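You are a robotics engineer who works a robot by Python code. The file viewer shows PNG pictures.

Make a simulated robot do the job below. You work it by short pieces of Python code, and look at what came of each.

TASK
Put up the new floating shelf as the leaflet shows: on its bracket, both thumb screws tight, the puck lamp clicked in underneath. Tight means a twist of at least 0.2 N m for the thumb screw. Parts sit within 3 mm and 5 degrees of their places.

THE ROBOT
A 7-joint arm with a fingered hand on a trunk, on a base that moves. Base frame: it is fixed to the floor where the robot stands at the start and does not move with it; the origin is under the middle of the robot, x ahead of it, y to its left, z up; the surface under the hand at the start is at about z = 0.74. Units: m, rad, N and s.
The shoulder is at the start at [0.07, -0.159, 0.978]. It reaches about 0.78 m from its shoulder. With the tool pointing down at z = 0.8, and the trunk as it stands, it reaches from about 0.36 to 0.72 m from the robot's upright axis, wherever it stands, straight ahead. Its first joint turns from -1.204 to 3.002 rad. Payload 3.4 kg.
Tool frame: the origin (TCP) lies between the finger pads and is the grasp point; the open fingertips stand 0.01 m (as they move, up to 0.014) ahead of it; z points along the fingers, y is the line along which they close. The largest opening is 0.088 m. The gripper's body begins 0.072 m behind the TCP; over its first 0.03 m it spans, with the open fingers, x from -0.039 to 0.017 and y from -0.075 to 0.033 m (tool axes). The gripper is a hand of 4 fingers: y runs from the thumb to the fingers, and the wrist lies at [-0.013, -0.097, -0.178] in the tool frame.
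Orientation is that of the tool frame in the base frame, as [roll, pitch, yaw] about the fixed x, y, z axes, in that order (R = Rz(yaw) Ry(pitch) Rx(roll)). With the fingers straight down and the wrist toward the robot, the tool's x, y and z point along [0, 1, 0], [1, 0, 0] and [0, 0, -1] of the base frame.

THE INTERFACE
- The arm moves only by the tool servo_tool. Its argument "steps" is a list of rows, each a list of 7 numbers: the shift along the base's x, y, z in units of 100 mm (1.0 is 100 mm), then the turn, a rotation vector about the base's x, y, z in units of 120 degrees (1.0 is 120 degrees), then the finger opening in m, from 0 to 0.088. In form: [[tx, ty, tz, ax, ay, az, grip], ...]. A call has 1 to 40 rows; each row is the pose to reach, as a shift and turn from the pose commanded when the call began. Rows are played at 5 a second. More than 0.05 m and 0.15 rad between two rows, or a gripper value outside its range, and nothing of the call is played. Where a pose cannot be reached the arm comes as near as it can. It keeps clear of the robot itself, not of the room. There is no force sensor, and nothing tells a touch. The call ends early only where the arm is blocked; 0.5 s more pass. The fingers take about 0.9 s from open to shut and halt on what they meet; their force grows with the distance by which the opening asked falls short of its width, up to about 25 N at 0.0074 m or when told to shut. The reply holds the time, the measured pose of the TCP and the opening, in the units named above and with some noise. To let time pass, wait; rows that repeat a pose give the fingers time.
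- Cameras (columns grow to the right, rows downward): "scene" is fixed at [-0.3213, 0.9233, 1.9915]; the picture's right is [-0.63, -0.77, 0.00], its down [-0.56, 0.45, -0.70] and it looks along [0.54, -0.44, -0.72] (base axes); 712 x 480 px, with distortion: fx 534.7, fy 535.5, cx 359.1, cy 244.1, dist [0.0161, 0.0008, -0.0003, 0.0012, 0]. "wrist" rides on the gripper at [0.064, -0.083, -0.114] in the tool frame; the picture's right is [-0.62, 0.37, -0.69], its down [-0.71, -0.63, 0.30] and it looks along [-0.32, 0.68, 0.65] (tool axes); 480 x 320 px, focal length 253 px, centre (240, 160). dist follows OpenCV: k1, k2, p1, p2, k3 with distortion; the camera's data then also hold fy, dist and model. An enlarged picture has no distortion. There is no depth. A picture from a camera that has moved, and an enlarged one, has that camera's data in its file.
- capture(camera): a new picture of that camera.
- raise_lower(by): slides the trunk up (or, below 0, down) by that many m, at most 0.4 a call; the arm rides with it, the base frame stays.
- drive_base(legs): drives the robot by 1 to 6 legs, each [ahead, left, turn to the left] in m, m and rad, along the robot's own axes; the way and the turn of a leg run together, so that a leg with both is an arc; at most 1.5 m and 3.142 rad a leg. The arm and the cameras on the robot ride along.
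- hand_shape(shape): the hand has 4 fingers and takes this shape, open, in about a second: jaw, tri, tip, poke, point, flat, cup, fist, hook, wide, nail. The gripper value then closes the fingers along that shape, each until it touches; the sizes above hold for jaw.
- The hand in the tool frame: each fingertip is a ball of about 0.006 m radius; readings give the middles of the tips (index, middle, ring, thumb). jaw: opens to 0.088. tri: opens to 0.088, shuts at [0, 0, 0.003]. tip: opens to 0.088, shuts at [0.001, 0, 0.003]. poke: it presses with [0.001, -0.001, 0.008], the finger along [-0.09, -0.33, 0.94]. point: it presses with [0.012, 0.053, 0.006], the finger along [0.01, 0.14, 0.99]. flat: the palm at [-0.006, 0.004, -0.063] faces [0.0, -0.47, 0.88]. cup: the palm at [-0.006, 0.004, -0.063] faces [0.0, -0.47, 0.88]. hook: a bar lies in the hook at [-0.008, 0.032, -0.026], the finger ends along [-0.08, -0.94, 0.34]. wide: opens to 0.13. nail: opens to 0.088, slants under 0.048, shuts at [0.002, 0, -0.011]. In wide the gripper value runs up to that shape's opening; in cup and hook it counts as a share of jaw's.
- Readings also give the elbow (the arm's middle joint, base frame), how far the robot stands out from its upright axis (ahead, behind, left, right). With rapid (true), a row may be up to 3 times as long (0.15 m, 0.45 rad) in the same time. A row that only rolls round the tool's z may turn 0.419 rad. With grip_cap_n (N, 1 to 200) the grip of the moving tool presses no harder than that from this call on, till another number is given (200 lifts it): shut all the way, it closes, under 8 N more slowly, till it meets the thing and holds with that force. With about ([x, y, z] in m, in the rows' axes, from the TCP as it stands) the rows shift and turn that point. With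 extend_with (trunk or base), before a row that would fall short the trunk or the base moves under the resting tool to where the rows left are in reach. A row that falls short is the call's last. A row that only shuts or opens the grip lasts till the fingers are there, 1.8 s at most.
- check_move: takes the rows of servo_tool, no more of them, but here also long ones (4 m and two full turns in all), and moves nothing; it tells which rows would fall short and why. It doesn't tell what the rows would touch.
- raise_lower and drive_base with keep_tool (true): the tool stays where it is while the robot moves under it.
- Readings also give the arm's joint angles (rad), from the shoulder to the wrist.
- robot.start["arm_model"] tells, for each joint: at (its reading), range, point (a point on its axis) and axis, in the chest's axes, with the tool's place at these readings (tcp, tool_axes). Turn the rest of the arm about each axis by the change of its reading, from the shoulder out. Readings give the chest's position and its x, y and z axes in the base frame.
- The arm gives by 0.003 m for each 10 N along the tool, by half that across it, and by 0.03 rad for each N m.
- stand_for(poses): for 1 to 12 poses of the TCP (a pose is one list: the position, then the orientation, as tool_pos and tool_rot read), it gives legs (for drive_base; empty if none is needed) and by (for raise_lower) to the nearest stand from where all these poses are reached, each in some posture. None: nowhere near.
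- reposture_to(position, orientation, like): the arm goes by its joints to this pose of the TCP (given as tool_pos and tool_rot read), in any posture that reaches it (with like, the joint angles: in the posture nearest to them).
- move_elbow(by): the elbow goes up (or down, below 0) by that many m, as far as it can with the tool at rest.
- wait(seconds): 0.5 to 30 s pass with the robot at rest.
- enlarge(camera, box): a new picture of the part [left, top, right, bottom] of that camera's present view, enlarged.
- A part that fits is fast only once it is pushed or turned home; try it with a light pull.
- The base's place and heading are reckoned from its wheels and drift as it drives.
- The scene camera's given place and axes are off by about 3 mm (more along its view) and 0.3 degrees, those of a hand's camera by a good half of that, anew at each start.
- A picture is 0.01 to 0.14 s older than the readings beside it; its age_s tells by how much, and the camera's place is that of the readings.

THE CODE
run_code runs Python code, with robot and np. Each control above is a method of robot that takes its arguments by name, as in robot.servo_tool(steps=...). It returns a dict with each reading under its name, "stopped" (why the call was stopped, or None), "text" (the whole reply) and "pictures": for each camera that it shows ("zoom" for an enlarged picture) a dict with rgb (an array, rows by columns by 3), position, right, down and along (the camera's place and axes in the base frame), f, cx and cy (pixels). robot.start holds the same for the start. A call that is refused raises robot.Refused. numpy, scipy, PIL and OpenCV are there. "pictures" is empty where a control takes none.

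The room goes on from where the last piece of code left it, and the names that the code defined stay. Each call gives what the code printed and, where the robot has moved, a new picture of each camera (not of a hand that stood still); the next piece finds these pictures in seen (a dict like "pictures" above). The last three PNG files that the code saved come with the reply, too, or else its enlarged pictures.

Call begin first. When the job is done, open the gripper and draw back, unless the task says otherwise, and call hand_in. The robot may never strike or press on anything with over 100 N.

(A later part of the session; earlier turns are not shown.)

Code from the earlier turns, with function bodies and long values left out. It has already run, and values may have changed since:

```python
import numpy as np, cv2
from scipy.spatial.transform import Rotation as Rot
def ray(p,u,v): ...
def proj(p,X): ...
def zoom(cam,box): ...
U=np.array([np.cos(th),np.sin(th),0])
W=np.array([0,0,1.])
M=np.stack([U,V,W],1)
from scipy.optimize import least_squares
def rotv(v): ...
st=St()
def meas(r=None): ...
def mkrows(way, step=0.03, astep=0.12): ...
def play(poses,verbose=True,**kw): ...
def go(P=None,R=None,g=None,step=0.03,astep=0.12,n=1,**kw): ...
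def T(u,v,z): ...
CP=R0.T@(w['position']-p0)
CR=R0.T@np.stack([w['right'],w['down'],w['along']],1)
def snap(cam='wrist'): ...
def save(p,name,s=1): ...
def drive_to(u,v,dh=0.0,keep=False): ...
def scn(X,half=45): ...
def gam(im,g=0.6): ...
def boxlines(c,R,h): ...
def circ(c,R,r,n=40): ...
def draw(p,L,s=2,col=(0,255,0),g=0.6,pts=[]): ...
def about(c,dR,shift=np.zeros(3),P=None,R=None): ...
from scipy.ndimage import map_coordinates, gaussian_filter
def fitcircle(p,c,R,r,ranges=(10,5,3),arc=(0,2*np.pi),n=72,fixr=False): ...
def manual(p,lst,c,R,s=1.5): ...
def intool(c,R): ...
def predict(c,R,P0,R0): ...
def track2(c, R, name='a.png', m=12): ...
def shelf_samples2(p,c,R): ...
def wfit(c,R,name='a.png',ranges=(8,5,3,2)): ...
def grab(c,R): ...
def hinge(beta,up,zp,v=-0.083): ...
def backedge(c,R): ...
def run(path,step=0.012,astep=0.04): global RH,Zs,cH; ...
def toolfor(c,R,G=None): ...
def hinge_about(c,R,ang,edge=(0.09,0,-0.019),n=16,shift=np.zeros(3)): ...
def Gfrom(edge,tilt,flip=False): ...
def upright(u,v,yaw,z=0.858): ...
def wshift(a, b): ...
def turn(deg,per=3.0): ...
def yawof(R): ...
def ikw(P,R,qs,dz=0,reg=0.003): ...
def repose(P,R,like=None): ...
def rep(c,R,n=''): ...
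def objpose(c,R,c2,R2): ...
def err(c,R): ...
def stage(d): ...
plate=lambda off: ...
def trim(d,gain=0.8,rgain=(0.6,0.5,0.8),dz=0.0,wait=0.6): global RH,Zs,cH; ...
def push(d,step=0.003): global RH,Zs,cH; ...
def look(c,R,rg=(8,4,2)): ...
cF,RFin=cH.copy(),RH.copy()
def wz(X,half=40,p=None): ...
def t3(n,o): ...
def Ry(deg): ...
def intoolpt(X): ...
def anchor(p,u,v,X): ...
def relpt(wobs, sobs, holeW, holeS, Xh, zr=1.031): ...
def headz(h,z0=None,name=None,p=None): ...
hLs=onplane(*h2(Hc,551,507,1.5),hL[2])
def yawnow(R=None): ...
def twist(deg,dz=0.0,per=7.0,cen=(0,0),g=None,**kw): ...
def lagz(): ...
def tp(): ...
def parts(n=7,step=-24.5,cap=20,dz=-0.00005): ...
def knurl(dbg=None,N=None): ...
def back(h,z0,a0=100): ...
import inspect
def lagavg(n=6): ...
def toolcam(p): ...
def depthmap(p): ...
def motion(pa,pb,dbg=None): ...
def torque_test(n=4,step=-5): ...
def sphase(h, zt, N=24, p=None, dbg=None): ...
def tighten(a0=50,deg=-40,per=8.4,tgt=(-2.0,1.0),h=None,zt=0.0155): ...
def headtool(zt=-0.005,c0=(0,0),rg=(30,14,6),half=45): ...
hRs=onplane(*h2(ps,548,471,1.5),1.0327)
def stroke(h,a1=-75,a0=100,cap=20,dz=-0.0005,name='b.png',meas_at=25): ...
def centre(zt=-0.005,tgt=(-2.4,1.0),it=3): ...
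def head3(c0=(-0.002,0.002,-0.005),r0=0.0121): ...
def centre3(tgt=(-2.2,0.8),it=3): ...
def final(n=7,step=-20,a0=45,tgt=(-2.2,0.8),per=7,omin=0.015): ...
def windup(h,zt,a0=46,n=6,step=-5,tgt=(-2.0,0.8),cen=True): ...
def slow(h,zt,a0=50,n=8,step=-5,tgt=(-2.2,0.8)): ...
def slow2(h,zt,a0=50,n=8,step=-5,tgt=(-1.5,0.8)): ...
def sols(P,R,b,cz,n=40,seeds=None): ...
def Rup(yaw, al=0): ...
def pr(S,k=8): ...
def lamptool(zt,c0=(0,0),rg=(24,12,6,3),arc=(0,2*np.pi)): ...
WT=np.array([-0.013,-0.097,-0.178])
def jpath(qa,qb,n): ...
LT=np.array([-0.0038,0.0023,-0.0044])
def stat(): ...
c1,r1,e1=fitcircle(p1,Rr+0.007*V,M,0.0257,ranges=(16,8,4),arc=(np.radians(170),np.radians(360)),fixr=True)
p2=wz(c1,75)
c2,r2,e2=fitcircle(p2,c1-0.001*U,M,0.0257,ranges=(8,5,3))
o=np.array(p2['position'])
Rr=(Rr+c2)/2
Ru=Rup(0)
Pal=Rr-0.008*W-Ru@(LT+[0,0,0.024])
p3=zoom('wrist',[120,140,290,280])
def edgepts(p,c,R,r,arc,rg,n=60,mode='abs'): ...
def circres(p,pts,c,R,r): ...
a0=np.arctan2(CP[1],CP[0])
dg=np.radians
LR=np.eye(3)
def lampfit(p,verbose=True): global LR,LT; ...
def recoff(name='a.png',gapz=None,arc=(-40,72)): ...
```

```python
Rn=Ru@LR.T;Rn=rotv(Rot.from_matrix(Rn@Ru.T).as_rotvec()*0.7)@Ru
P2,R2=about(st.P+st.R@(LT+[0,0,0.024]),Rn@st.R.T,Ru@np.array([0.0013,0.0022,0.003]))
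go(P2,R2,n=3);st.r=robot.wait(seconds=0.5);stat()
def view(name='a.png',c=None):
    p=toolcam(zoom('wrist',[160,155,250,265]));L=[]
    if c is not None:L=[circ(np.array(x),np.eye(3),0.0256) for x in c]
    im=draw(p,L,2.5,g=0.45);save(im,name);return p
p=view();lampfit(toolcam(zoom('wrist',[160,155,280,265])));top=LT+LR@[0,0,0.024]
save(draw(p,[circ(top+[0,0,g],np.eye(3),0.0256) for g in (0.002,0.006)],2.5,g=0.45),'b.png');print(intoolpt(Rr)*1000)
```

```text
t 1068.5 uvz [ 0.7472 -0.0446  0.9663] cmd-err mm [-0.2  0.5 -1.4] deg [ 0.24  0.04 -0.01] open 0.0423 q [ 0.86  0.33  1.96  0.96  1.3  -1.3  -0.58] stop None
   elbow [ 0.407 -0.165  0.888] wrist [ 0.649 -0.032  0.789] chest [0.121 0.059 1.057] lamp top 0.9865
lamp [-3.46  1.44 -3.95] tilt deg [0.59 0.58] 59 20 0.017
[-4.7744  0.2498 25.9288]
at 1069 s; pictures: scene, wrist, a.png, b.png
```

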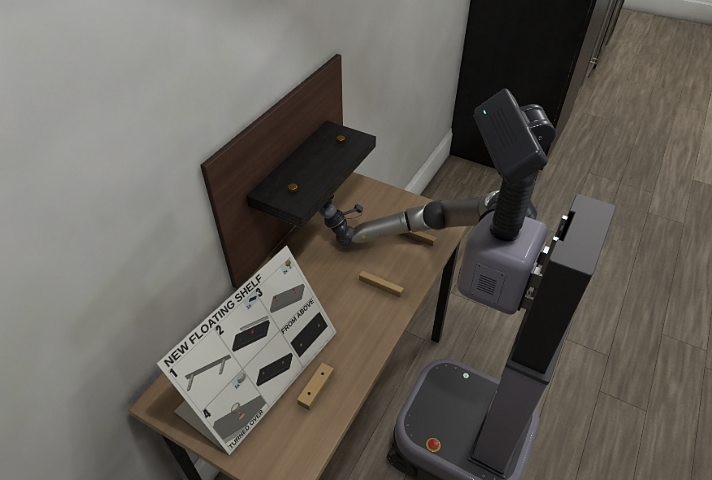

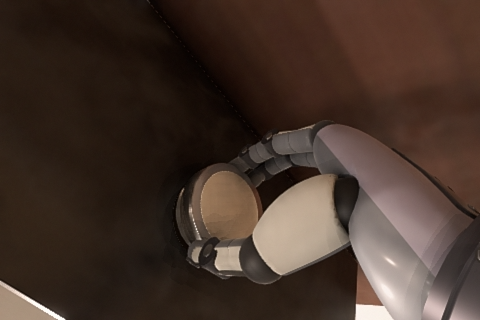

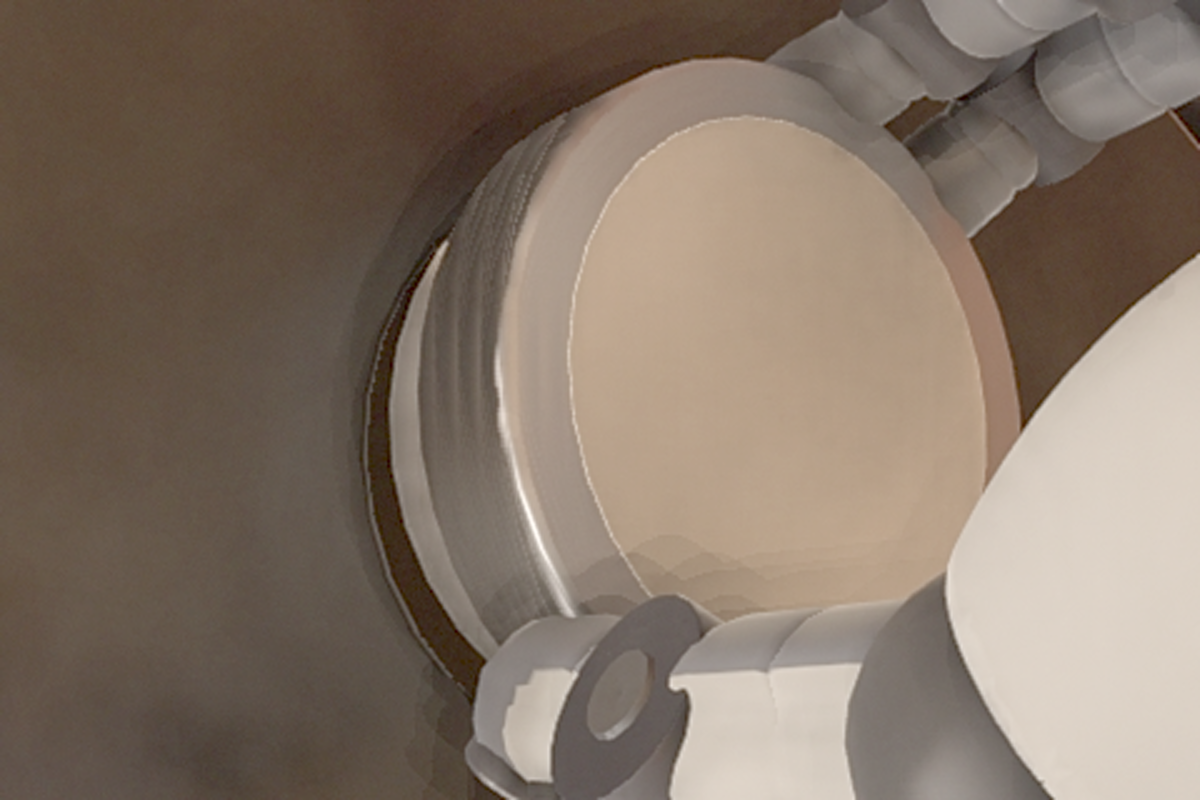

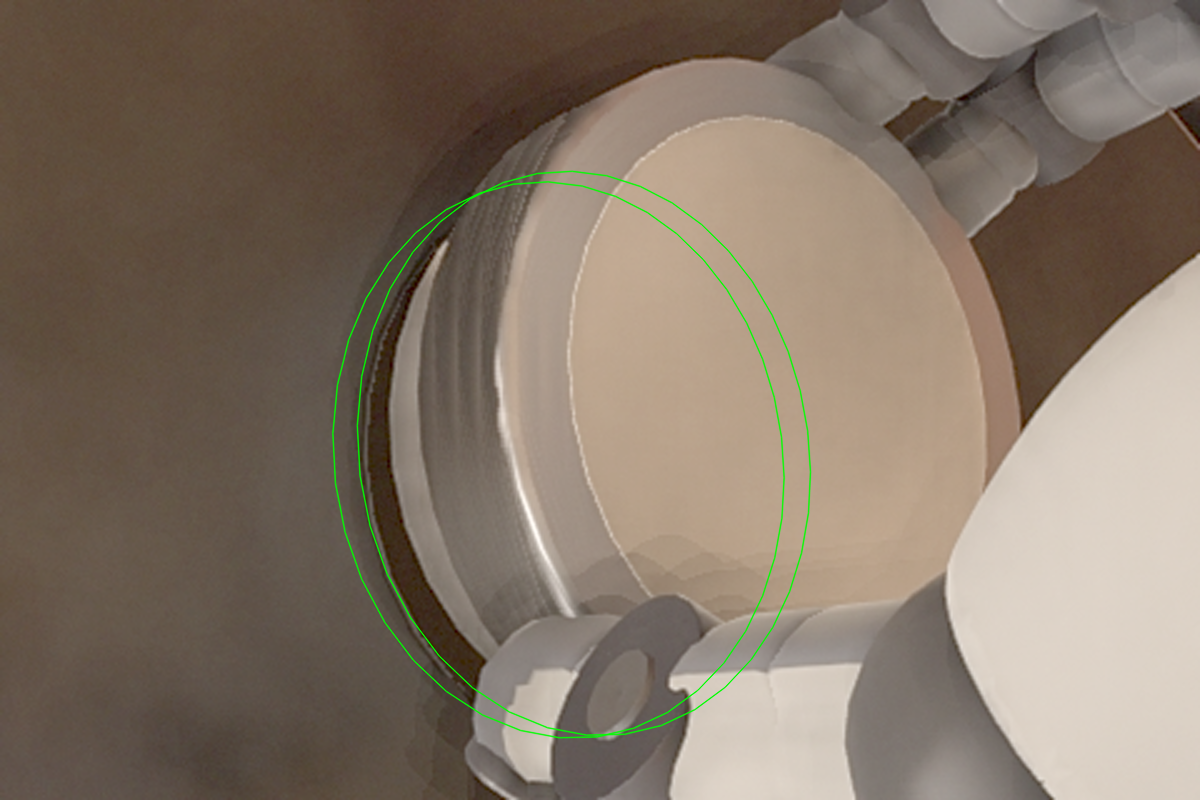

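```python
pp=zoom('wrist',[160,155,250,265]);Pm,Rm_=meas()
Rc_=np.stack([pp['right'],pp['down'],pp['along']],1)
print((Rm_.T@(np.array(pp['position'])-Pm)*1000).round(1),CP*1000,np.degrees(Rot.from_matrix(Rm_.T@Rc_@CR.T).as_rotvec()).round(2))
def totool(p,X):
    Rc_=np.stack([p['right'],p['down'],p['along']],1);return CP+CR@Rc_.T@(X-np.array(p['position']))
print(totool(pp,Rr)*1000,totool(p3,Rr)*1000)
# recess in the tool frame of view 2
Rc2=np.stack([p2['right'],p2['down'],p2['along']],1);print('view2 tcp',(np.array(p2['position'])-Rc2@CR.T@CP)@M)
print('view3 tcp',(np.array(p3['position'])-np.stack([p3['right'],p3['down'],p3['along']],1)@CR.T@CP)@M,'now',(np.array(pp['position'])-Rc_@CR.T@CP)@M,Pm@M)
save(draw(pp,[circ(Rr,M,0.0256)],2.5,g=0.45),'a.png')
```

```text
[  63.9  -83.5 -112.9] [  64.0169  -83.0721 -116.1678] [ 0.09 -0.06  0.16]
[-4.3246  1.0861 22.5557] [-3.1796  3.2775 25.9683]
view2 tcp [ 0.7651 -0.005   0.9478]
view3 tcp [ 0.7444 -0.043   0.9663] now [ 0.7464 -0.0442  0.9698] [ 0.7472 -0.0447  0.9664]
at 1069 s; pictures: a.png
```

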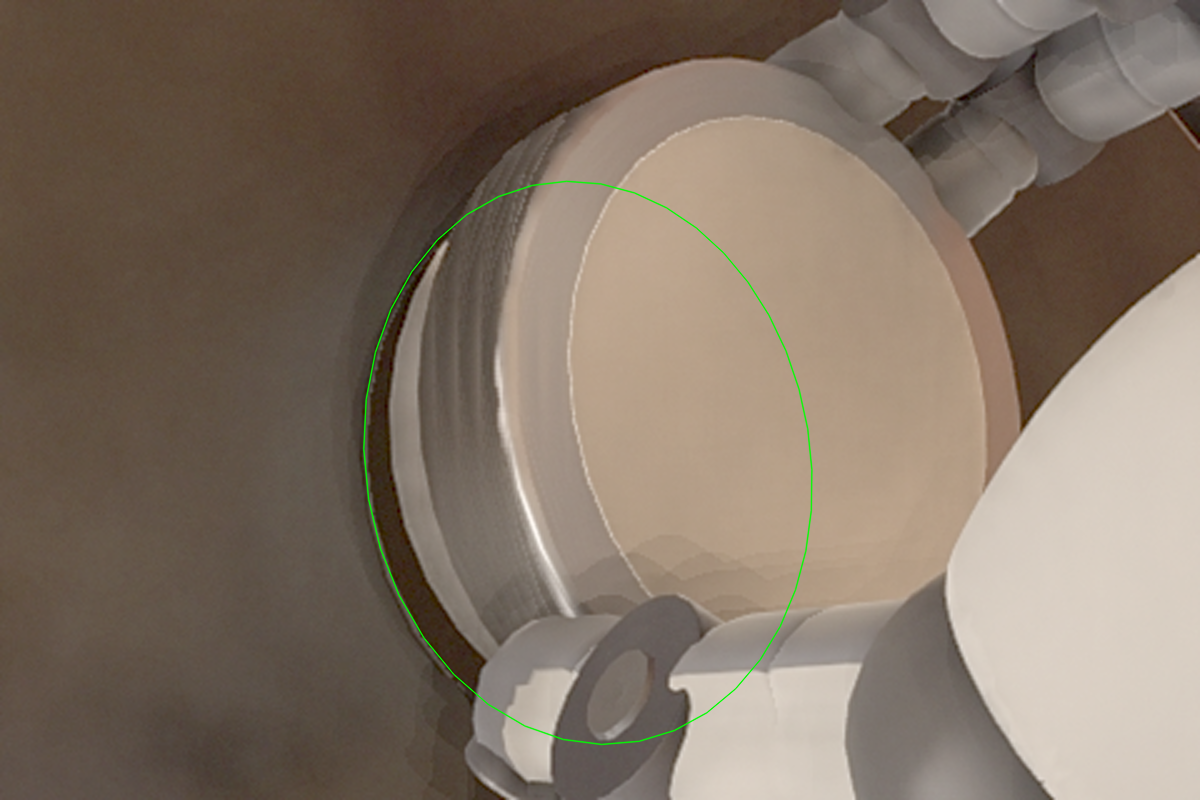

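```python
go(st.P+st.R@np.array([-0.0012,-0.0004,0.001]),n=3);st.r=robot.wait(seconds=0.5)
V_=[]
def step_up(dz,lat=(0,0)):
    go(st.P+st.R@np.array([lat[0],lat[1],0])+dz*W,n=3,verbose=False);st.r=robot.wait(seconds=0.5)
    p=zoom('wrist',[160,155,250,265]);V_.append(gam(p['rgb'],0.45)[:,120:440]);c=totool(p,Rr);top=LT+LR@[0,0,0.024]
    print('cmd z',round(st.P[2],4),'err',((meas()[0]-st.P)@M*1000).round(1),'recess-top',((c-top)*1000).round(1),tp(),st.r['opening'])
step_up(0.0);step_up(0.0025);step_up(0.0025)
save(np.hstack(V_[-3:]),'a.png',1.6)
```

```text
t 1069.8 uvz [ 0.7486 -0.0408  0.9682] cmd-err mm [ 1.6  3.  -0.5] deg [ 0.24  0.04 -0.01] open 0.0425 q [ 0.86  0.33  1.96  0.96  1.31 -1.3  -0.59] stop None
cmd z 0.9687 err [ 1.6  3.2 -0.7] recess-top [-0.5 -0.2  3.2] [[8.4, 31.6, 3.2], [-6.8, 32.7, 3.0], [1.4, -30.6, 3.6]] 0.0425
cmd z 0.9712 err [-0.3  0.4 -1.6] recess-top [-1.7  0.1 -0.6] [[8.4, 31.6, 3.2], [-6.8, 32.7, 3.0], [1.4, -30.6, 3.6]] 0.0425
cmd z 0.9737 err [-1.2  1.5 -2.9] recess-top [ 1.   1.2 -1.4] [[8.4, 31.6, 3.2], [-6.8, 32.7, 3.0], [-0.3, -30.3, 3.3]] 0.0423
at 1074 s; pictures: scene, wrist, a.png
```

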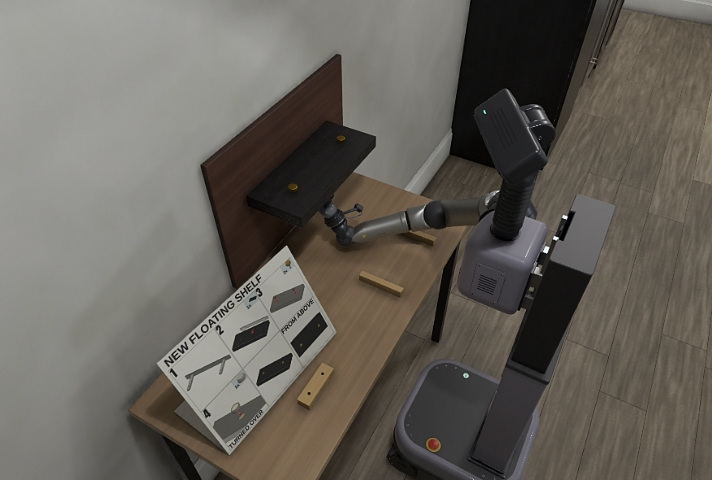

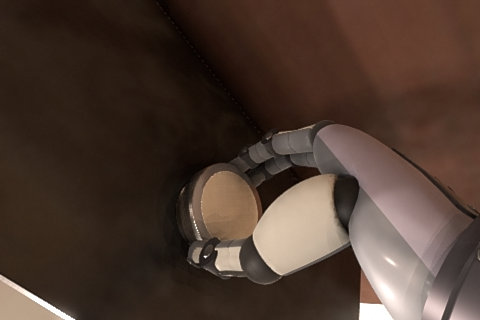

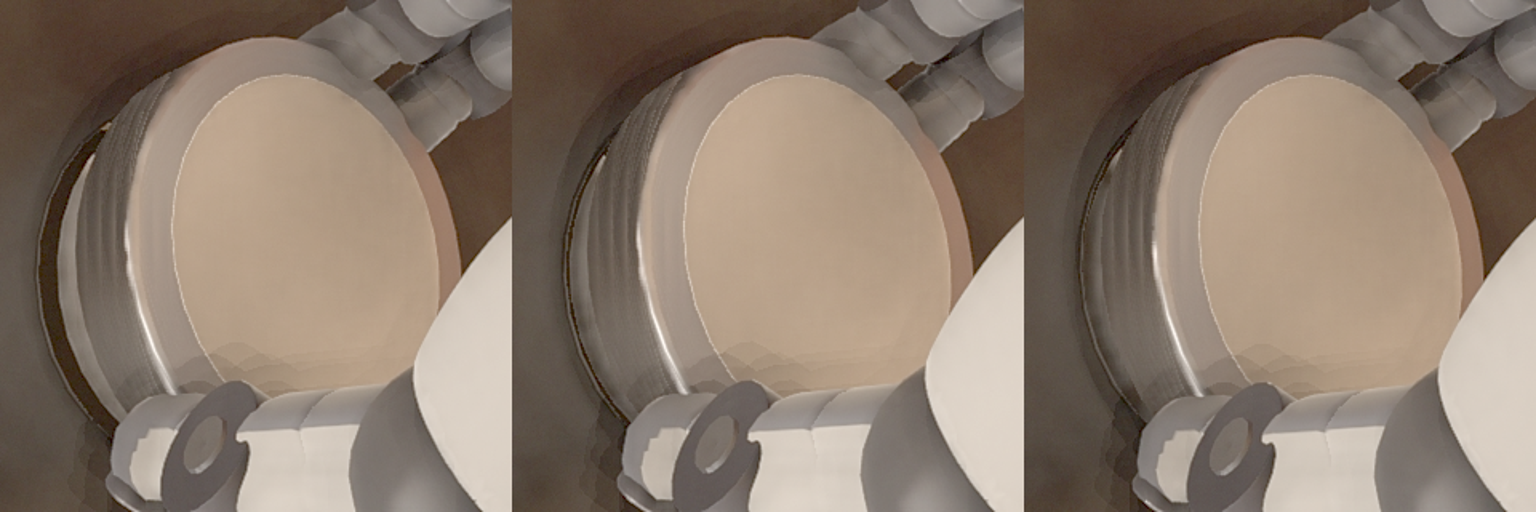

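```python
step_up(0.0025);step_up(0.0025);step_up(0.0025)
save(np.hstack(V_[-3:]),'a.png',1.6);lampfit(toolcam(zoom('wrist',[160,155,280,265])));stat()
```

```text
cmd z 0.9762 err [-1.2  0.7 -1. ] recess-top [ 0.   1.1 -5.3] [[8.4, 31.6, 3.2], [-6.8, 32.7, 3.0], [-0.3, -30.3, 3.3]] 0.0423
cmd z 0.9787 err [ 0.1  1.6 -0.2] recess-top [-1.2  1.7 -7.9] [[8.4, 31.6, 3.2], [-6.8, 32.7, 3.0], [-0.3, -30.3, 3.3]] 0.0423
cmd z 0.9812 err [-1.   0.3 -2.4] recess-top [ 0.9  0.8 -9.5] [[8.4, 31.6, 3.2], [-6.8, 32.7, 3.0], [0.9, -29.8, 3.1]] 0.0423
lamp [-3.89  2.43 -2.89] tilt deg [0.27 0.04] 60 2 0.032
   elbow [ 0.403 -0.173  0.892] wrist [ 0.648 -0.031  0.802] chest [0.121 0.059 1.057] lamp top 1.0001
at 1079 s; pictures: scene, wrist, a.png
```

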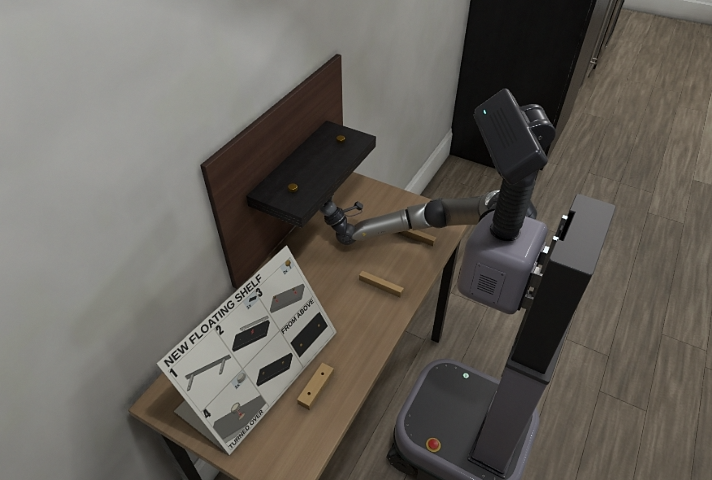

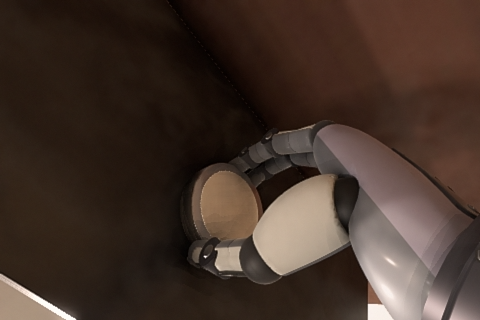

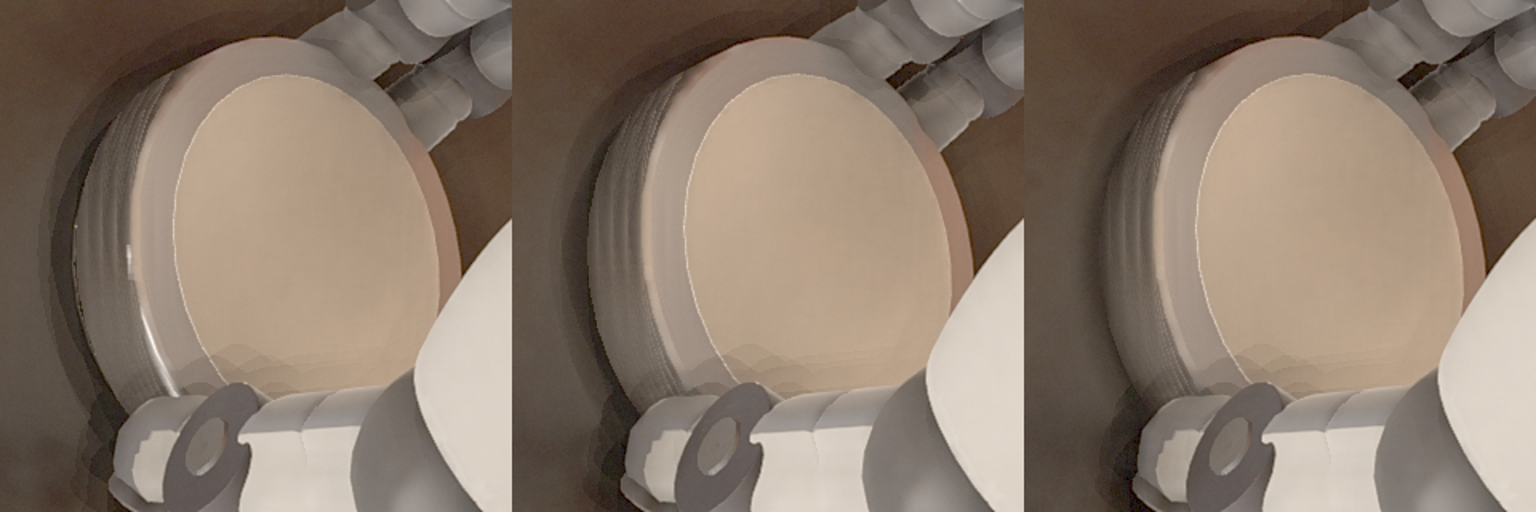

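```python
def lf():lampfit(toolcam(zoom('wrist',[160,155,280,265])))
for k in range(3):step_up(0.0025);lf()
save(np.hstack(V_[-3:]),'a.png',1.6)
```

```text
cmd z 0.9837 err [-0.4  1.2 -4.1] recess-top [  1.    0.1 -11.7] [[7.4, 31.4, 3.8], [-6.2, 31.0, 2.8], [2.2, -31.2, 3.2]] 0.0424
lamp [-3.74  2.61 -2.74] tilt deg [0.12 0.11] 59 3 0.035
cmd z 0.9862 err [-0.3  1.1 -6.4] recess-top [ -0.2   0.1 -11.2] [[7.4, 31.4, 3.8], [-6.2, 31.0, 2.8], [1.3, -31.3, 3.0]] 0.0423
lamp [-3.81  2.34 -3.22] tilt deg [0.32 0.36] 59 3 0.036
cmd z 0.9887 err [-0.3  1.  -8.8] recess-top [ -0.8  -0.4 -10.4] [[8.3, 31.3, 2.8], [-6.2, 31.0, 2.8], [1.3, -31.3, 3.0]] 0.0422
lamp [-3.88  2.33 -3.26] tilt deg [0.29 0.4 ] 60 2 0.035
at 1083 s; pictures: scene, wrist, a.png
```

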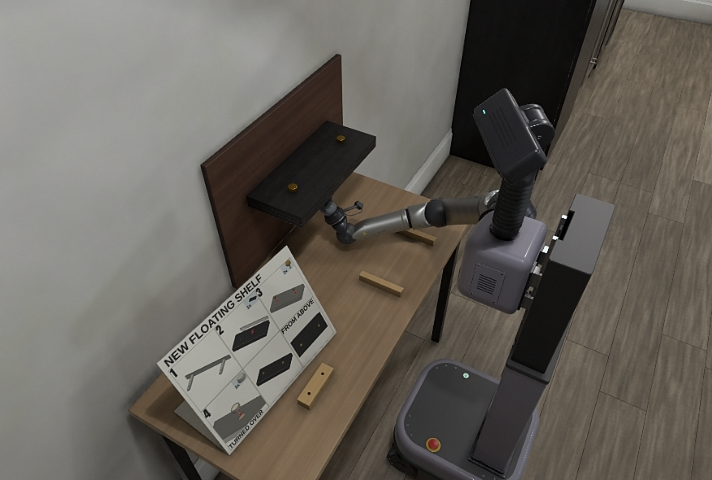

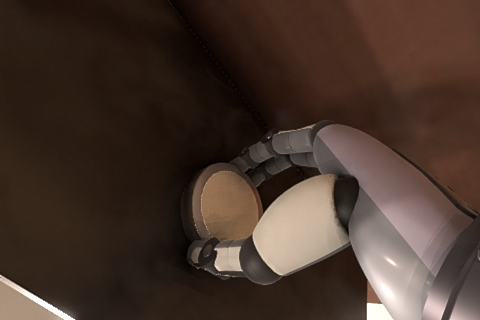

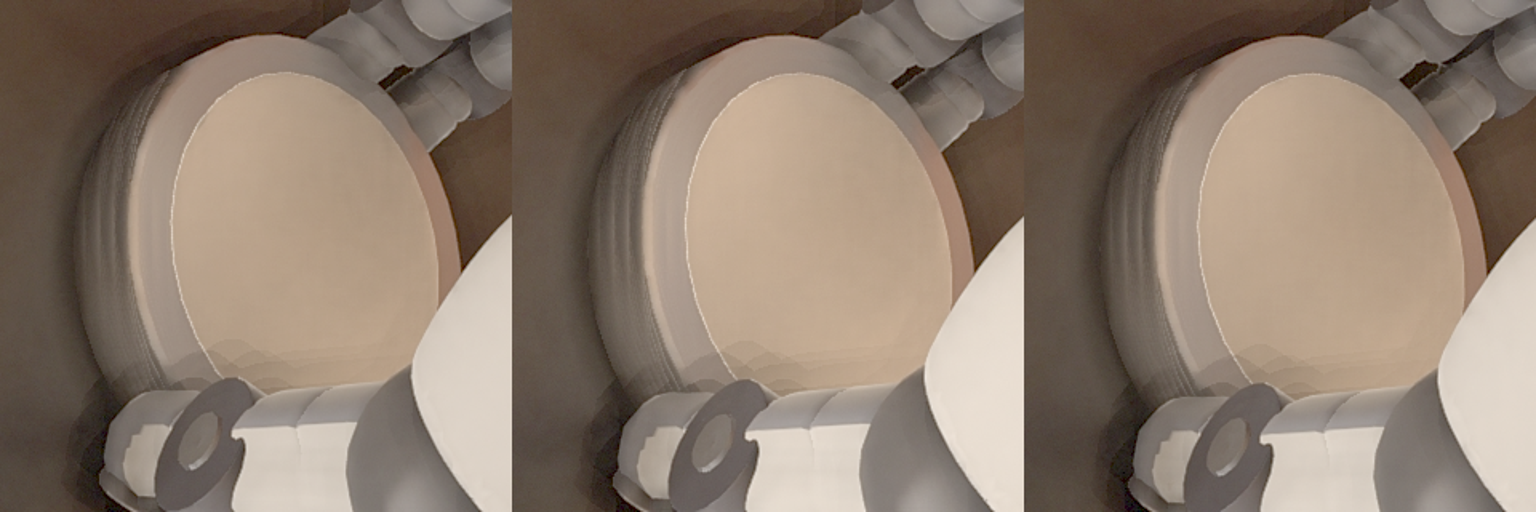

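```python
step_up(-0.0075);lf();Pa=snap('wrist')
step_up(-0.002);lf();print(motion(Pa,snap('wrist')))
step_up(-0.0015);lf();Pb=snap('wrist');print(motion(Pa,Pb))
save(np.hstack(V_[-3:]),'a.png',1.6)
save(np.hstack([gam(Pa['rgb'],0.5),gam(Pb['rgb'],0.5)]),'b.png',1.5)
```

```text
cmd z 0.9812 err [-0.4  0.8 -1.8] recess-top [ -0.9   1.  -11.1] [[8.3, 31.3, 2.8], [-7.0, 31.4, 2.8], [-0.3, -29.7, 1.7]] 0.0422
lamp [-4.02  2.44 -2.8 ] tilt deg [0.13 0.32] 60 3 0.051
cmd z 0.9792 err [0.2 1.7 1. ] recess-top [  0.6  -0.4 -10.5] [[8.3, 31.3, 2.8], [-7.0, 31.4, 2.8], [-0.3, -29.7, 1.7]] 0.0422
lamp [-4.06  2.83 -2.01] tilt deg [-0.13  0.09] 60 4 0.047
(array([ 0.03, -0.18,  0.04, -0.05,  0.06, -0.43]), 17316, 0.13)
cmd z 0.9777 err [0.2 2.  2.3] recess-top [  0.9  -0.9 -11.1] [[8.3, 31.3, 2.8], [-6.9, 32.1, 3.6], [1.1, -31.7, 2.8]] 0.0422
lamp [-4.63  4.23 -0.15] tilt deg [-0.77 -0.62] 60 7 0.067
(array([ 0.04, -0.08, -0.06, -0.2 ,  0.37, -0.36]), 17316, 0.13)
at 1087 s; pictures: scene, wrist, a.png, b.png
```

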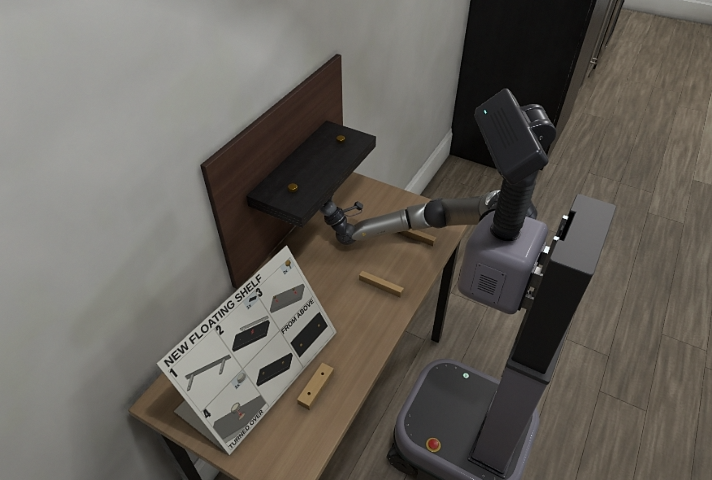

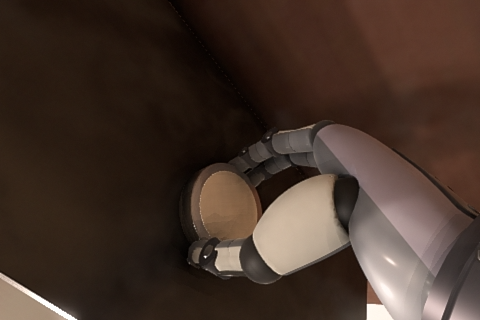

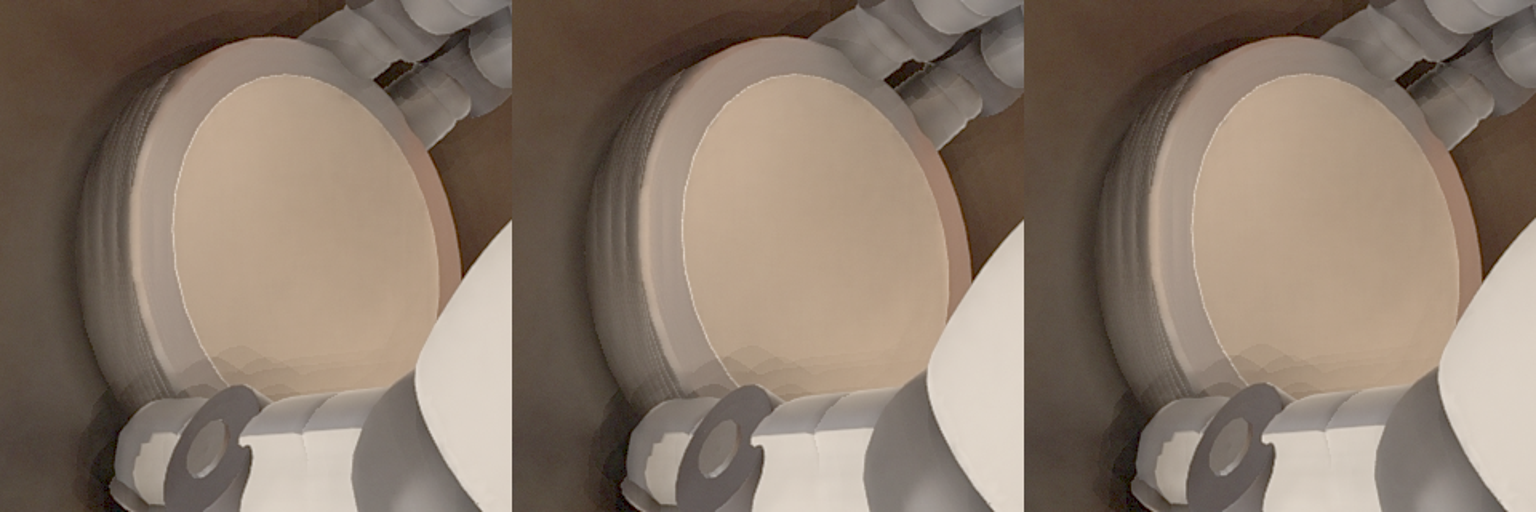

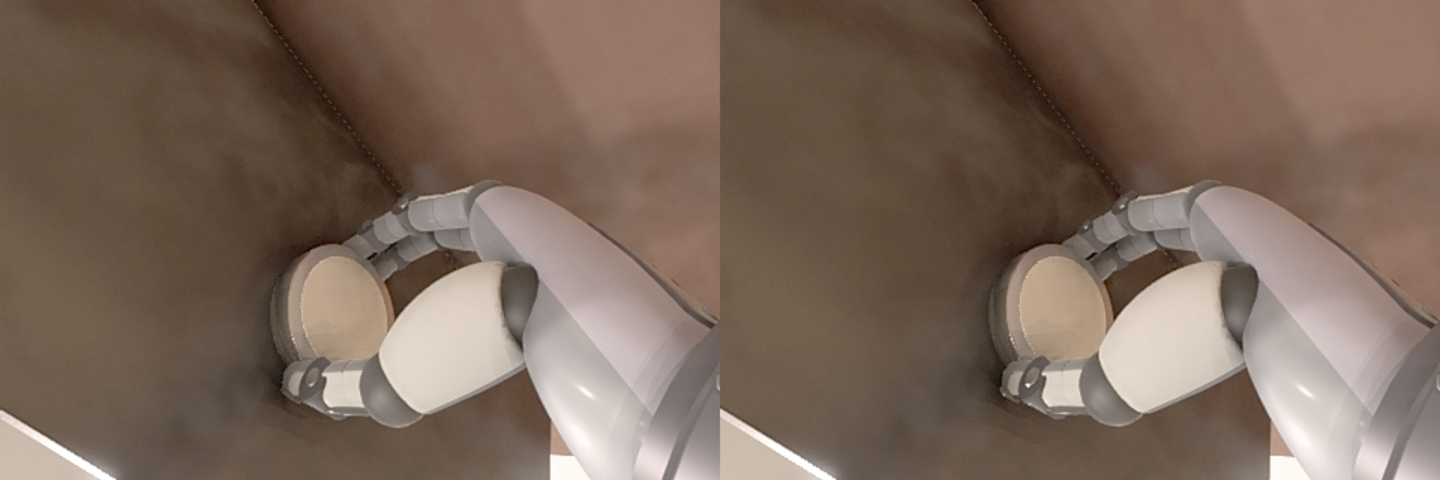

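```python
step_up(0.0065);step_up(-0.0035)
st.g=0.043;play(mkrows([(None,None,0.06,3),(st.P-0.001*W,None,0.078,3)]));print(tp())
go(st.P-0.013*W,step=0.005);stat()
go(st.P-0.02*W,Rup(0,15),step=0.005,astep=0.05);stat();robot.wait(seconds=1.0)
p=wz(Rr-0.006*W,70);save(draw(p,[circ(Rr,M,0.029),circ(Rr-0.012*W,M,0.029),circ(Rr-0.012*W,M,0.02362)],2,g=0.5),'a.png')
```

```text
cmd z 0.9842 err [ 0.2  2.  -3.5] recess-top [  0.8  -3.  -14.9] [[8.1, 30.3, 2.8], [-6.6, 32.3, 3.1], [1.1, -30.5, 3.4]] 0.0418
cmd z 0.9807 err [ 0.2  1.9 -0.3] recess-top [  0.3  -1.7 -13.2] [[7.8, 31.4, 2.8], [-6.6, 32.3, 3.1], [1.1, -30.5, 3.4]] 0.0418
t 1092.7 uvz [ 0.7461 -0.0423  0.9798] cmd-err mm [-0.9  1.6  0.1] deg [-0.28 -0.13  0.05] open 0.0773 q [ 0.87  0.35  1.96  1.01  1.32 -1.27 -0.62] stop None
[[8.1, 45.2, 3.1], [-6.7, 43.9, 4.0], [-0.7, -46.4, 2.4]]
t 1093.7 uvz [ 0.7468 -0.041   0.9652] cmd-err mm [-0.2  2.8 -1.5] deg [-0.22 -0.25 -0.07] open 0.0773 q [ 0.87  0.32  1.95  0.95  1.3  -1.3  -0.58] stop None
   elbow [ 0.406 -0.162  0.887] wrist [ 0.649 -0.03   0.787] chest [0.122 0.059 1.056] lamp top 0.9891
t 1095.4 uvz [ 0.7465 -0.0413  0.9462] cmd-err mm [-0.5  2.5 -0.5] deg [ 0.   -0.22  0.1 ] open 0.0773 q [ 0.74  0.44  2.04  1.26  1.47 -1.08 -0.81] stop None
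   elbow [ 0.376 -0.196  0.87 ] wrist [ 0.607 -0.029  0.799] chest [0.122 0.058 1.058] lamp top 0.9746
at 1096 s; pictures: scene, wrist, a.png
```

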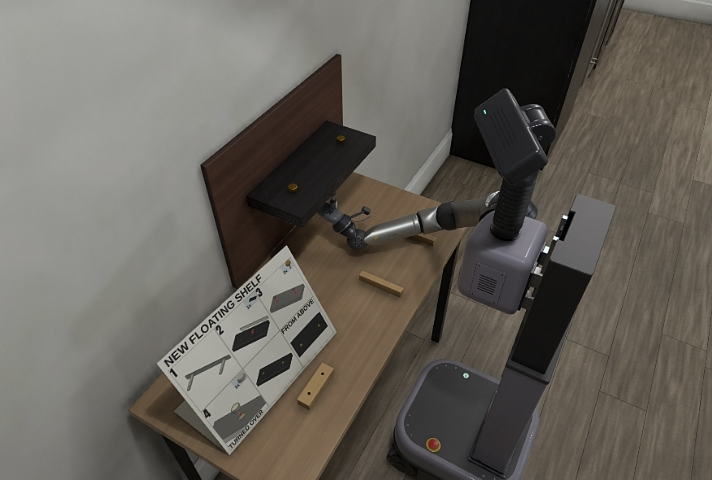

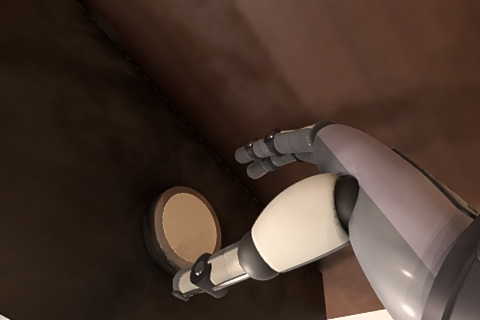

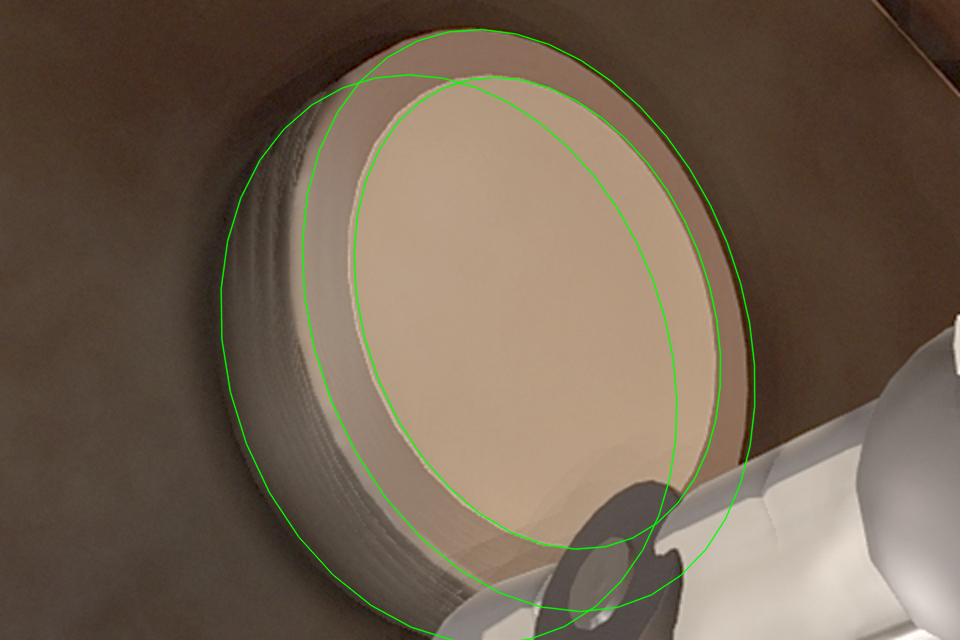

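```python
go(T(0.585,-0.045,0.947),Rup(0,15),step=0.02);stat()
go(T(0.57,-0.03,1.04),Rup(0,25),step=0.02);stat();robot.wait(seconds=0.5)
p=snap('wrist');print(np.array(p['position'])@M,proj(p,Rr))
save(draw(wz(Rr-0.006*W,45),[],2,g=0.5),'a.png')
```

```text
t 1099.2 uvz [ 0.5855 -0.0436  0.9459] cmd-err mm [ 0.5  1.4 -1.1] deg [0.06 0.01 0.1 ] open 0.0773 q [ 0.41  0.76  2.01  1.95  1.49 -1.26 -1.14] stop None
   elbow [ 0.29  -0.27   0.858] wrist [ 0.446 -0.031  0.799] chest [0.121 0.058 1.058] lamp top 0.9743
t 1100.8 uvz [ 0.5675 -0.0279  1.0381] cmd-err mm [-2.5  2.1 -1.9] deg [-0.34 -0.02 -0.01] open 0.0773 q [ 0.44  0.8   2.14  2.37  1.94 -1.18 -1.64] stop None
   elbow [ 0.291 -0.281  0.872] wrist [ 0.404 -0.016  0.918] chest [0.121 0.059 1.056] lamp top 1.0685
[ 0.4435 -0.0942  0.9707] [265.069   88.1015]
at 1101 s; pictures: scene, wrist, a.png
```

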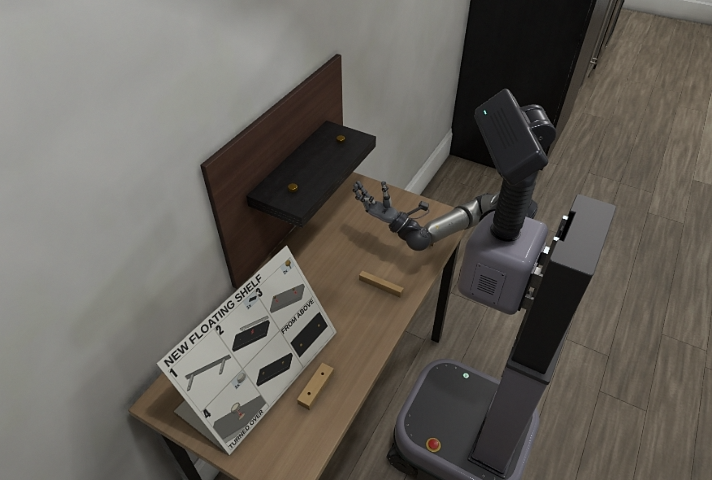

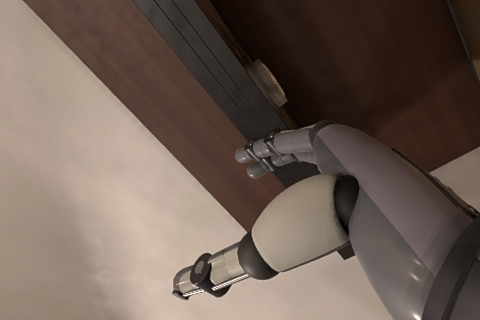

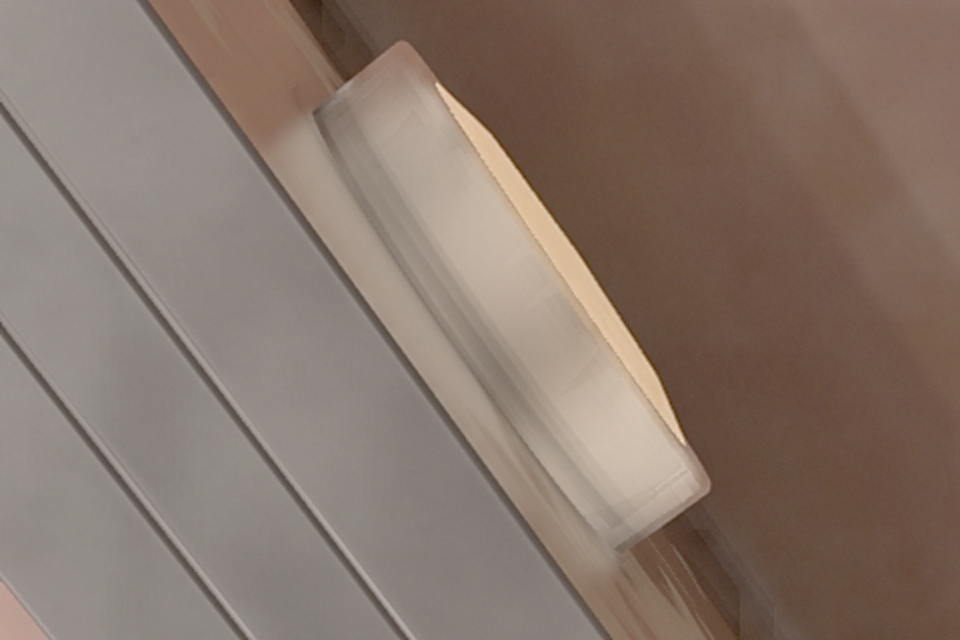

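```python
drive_to(-0.08,0.06);robot.wait(seconds=3)
print('left',headz(hLs),sphase(hLs,0.0155),'right',headz(hRs),sphase(hRs,0.0158))
ps=snap('scene');s0=robot.start['pictures']['scene']['rgb']
save(np.hstack([s0,ps['rgb']]),'a.png',1.1)
p=scn(cF,85)
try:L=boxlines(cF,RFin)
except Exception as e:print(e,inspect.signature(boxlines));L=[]
save(draw(p,L,1.6,g=0.6),'b.png')
save(draw(wz(Rr-0.006*W,45),[],2,g=0.5),'c.png')
```

```text
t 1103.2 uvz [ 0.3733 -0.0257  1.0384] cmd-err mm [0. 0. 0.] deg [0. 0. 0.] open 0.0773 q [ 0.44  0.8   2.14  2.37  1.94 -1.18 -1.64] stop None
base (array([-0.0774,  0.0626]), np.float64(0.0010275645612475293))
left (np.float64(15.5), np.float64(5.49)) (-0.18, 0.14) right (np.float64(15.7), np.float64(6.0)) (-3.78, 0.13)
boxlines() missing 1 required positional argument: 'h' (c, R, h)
at 1106 s; pictures: scene, wrist, a.png, b.png, c.png
```

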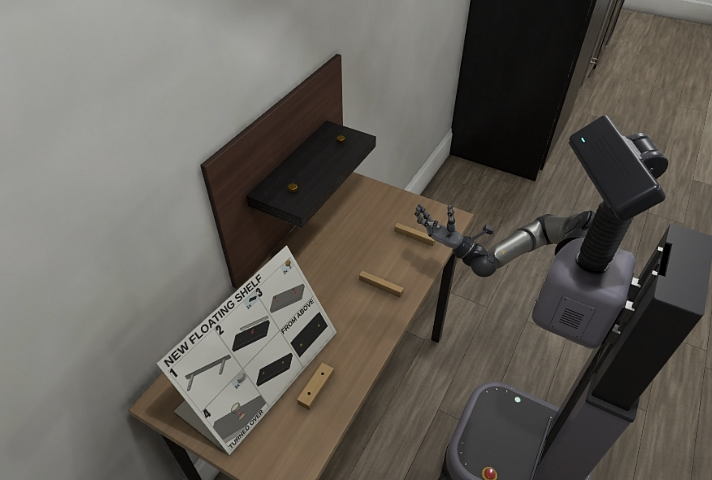

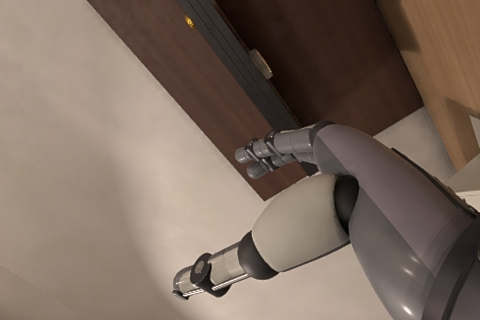

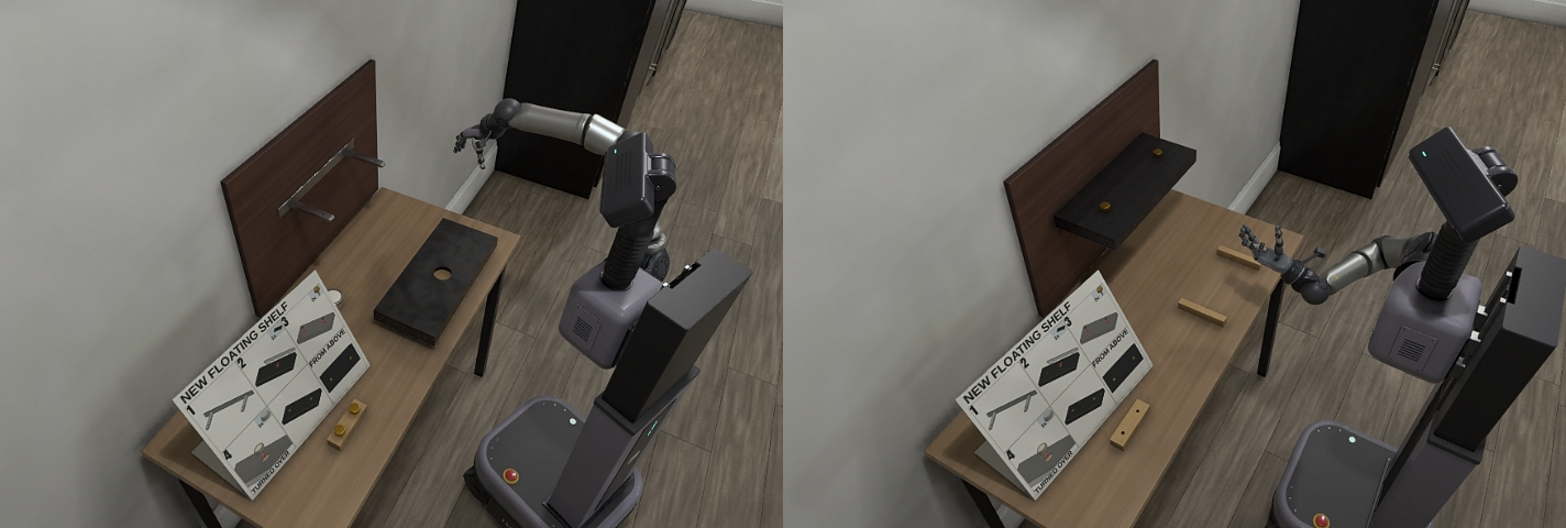

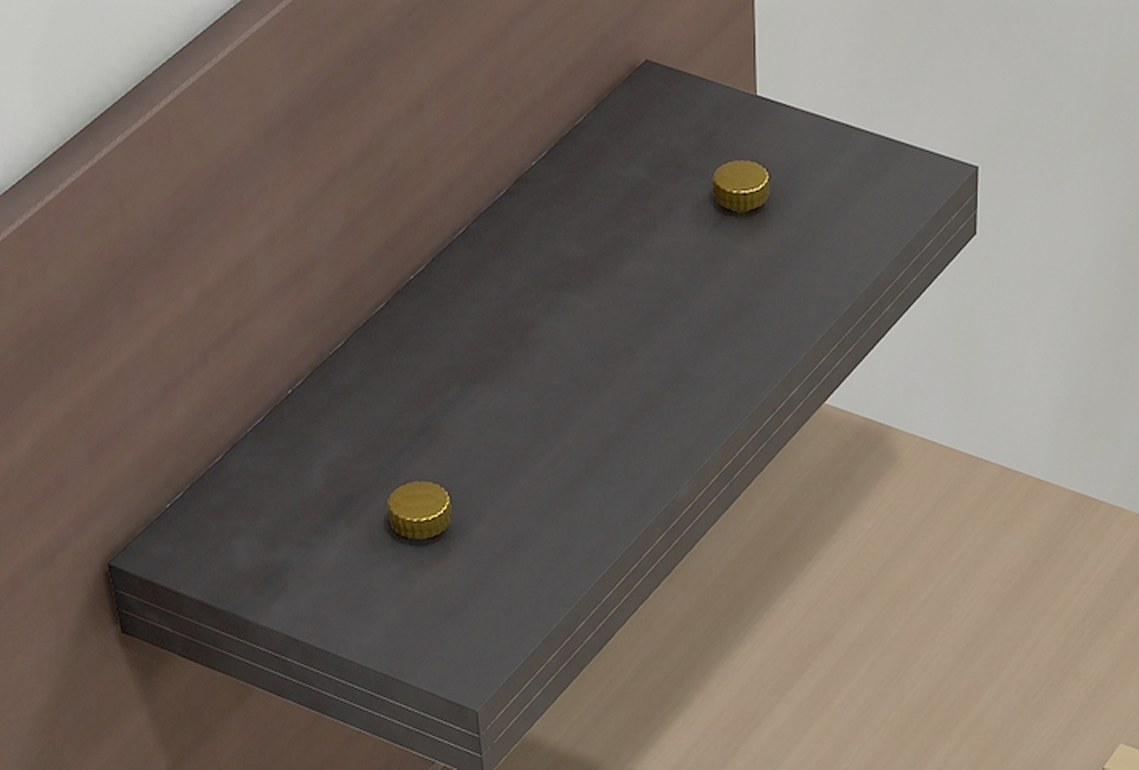

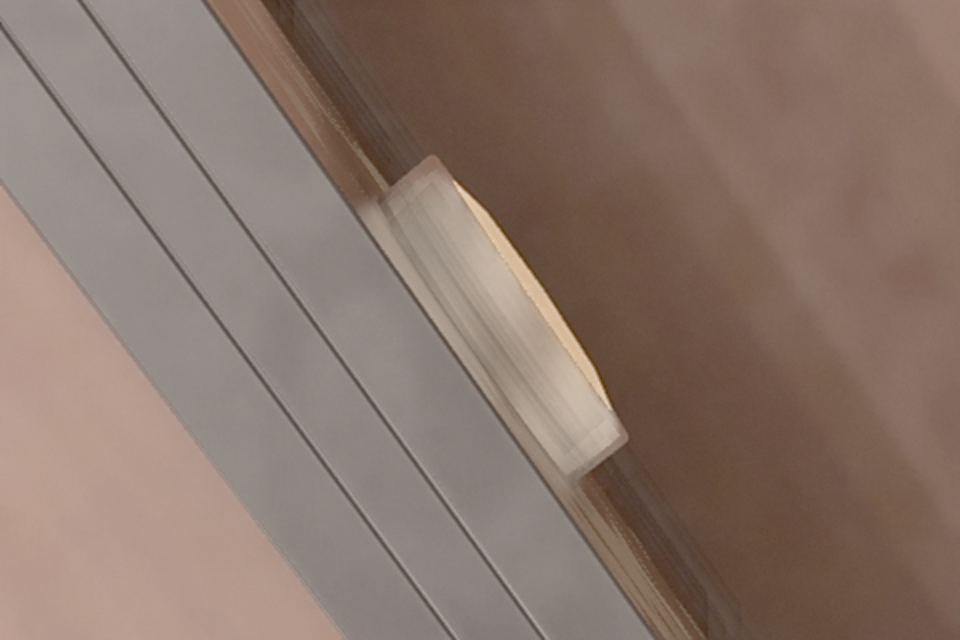

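Request:
hand_in()

```text
Handed in.
```

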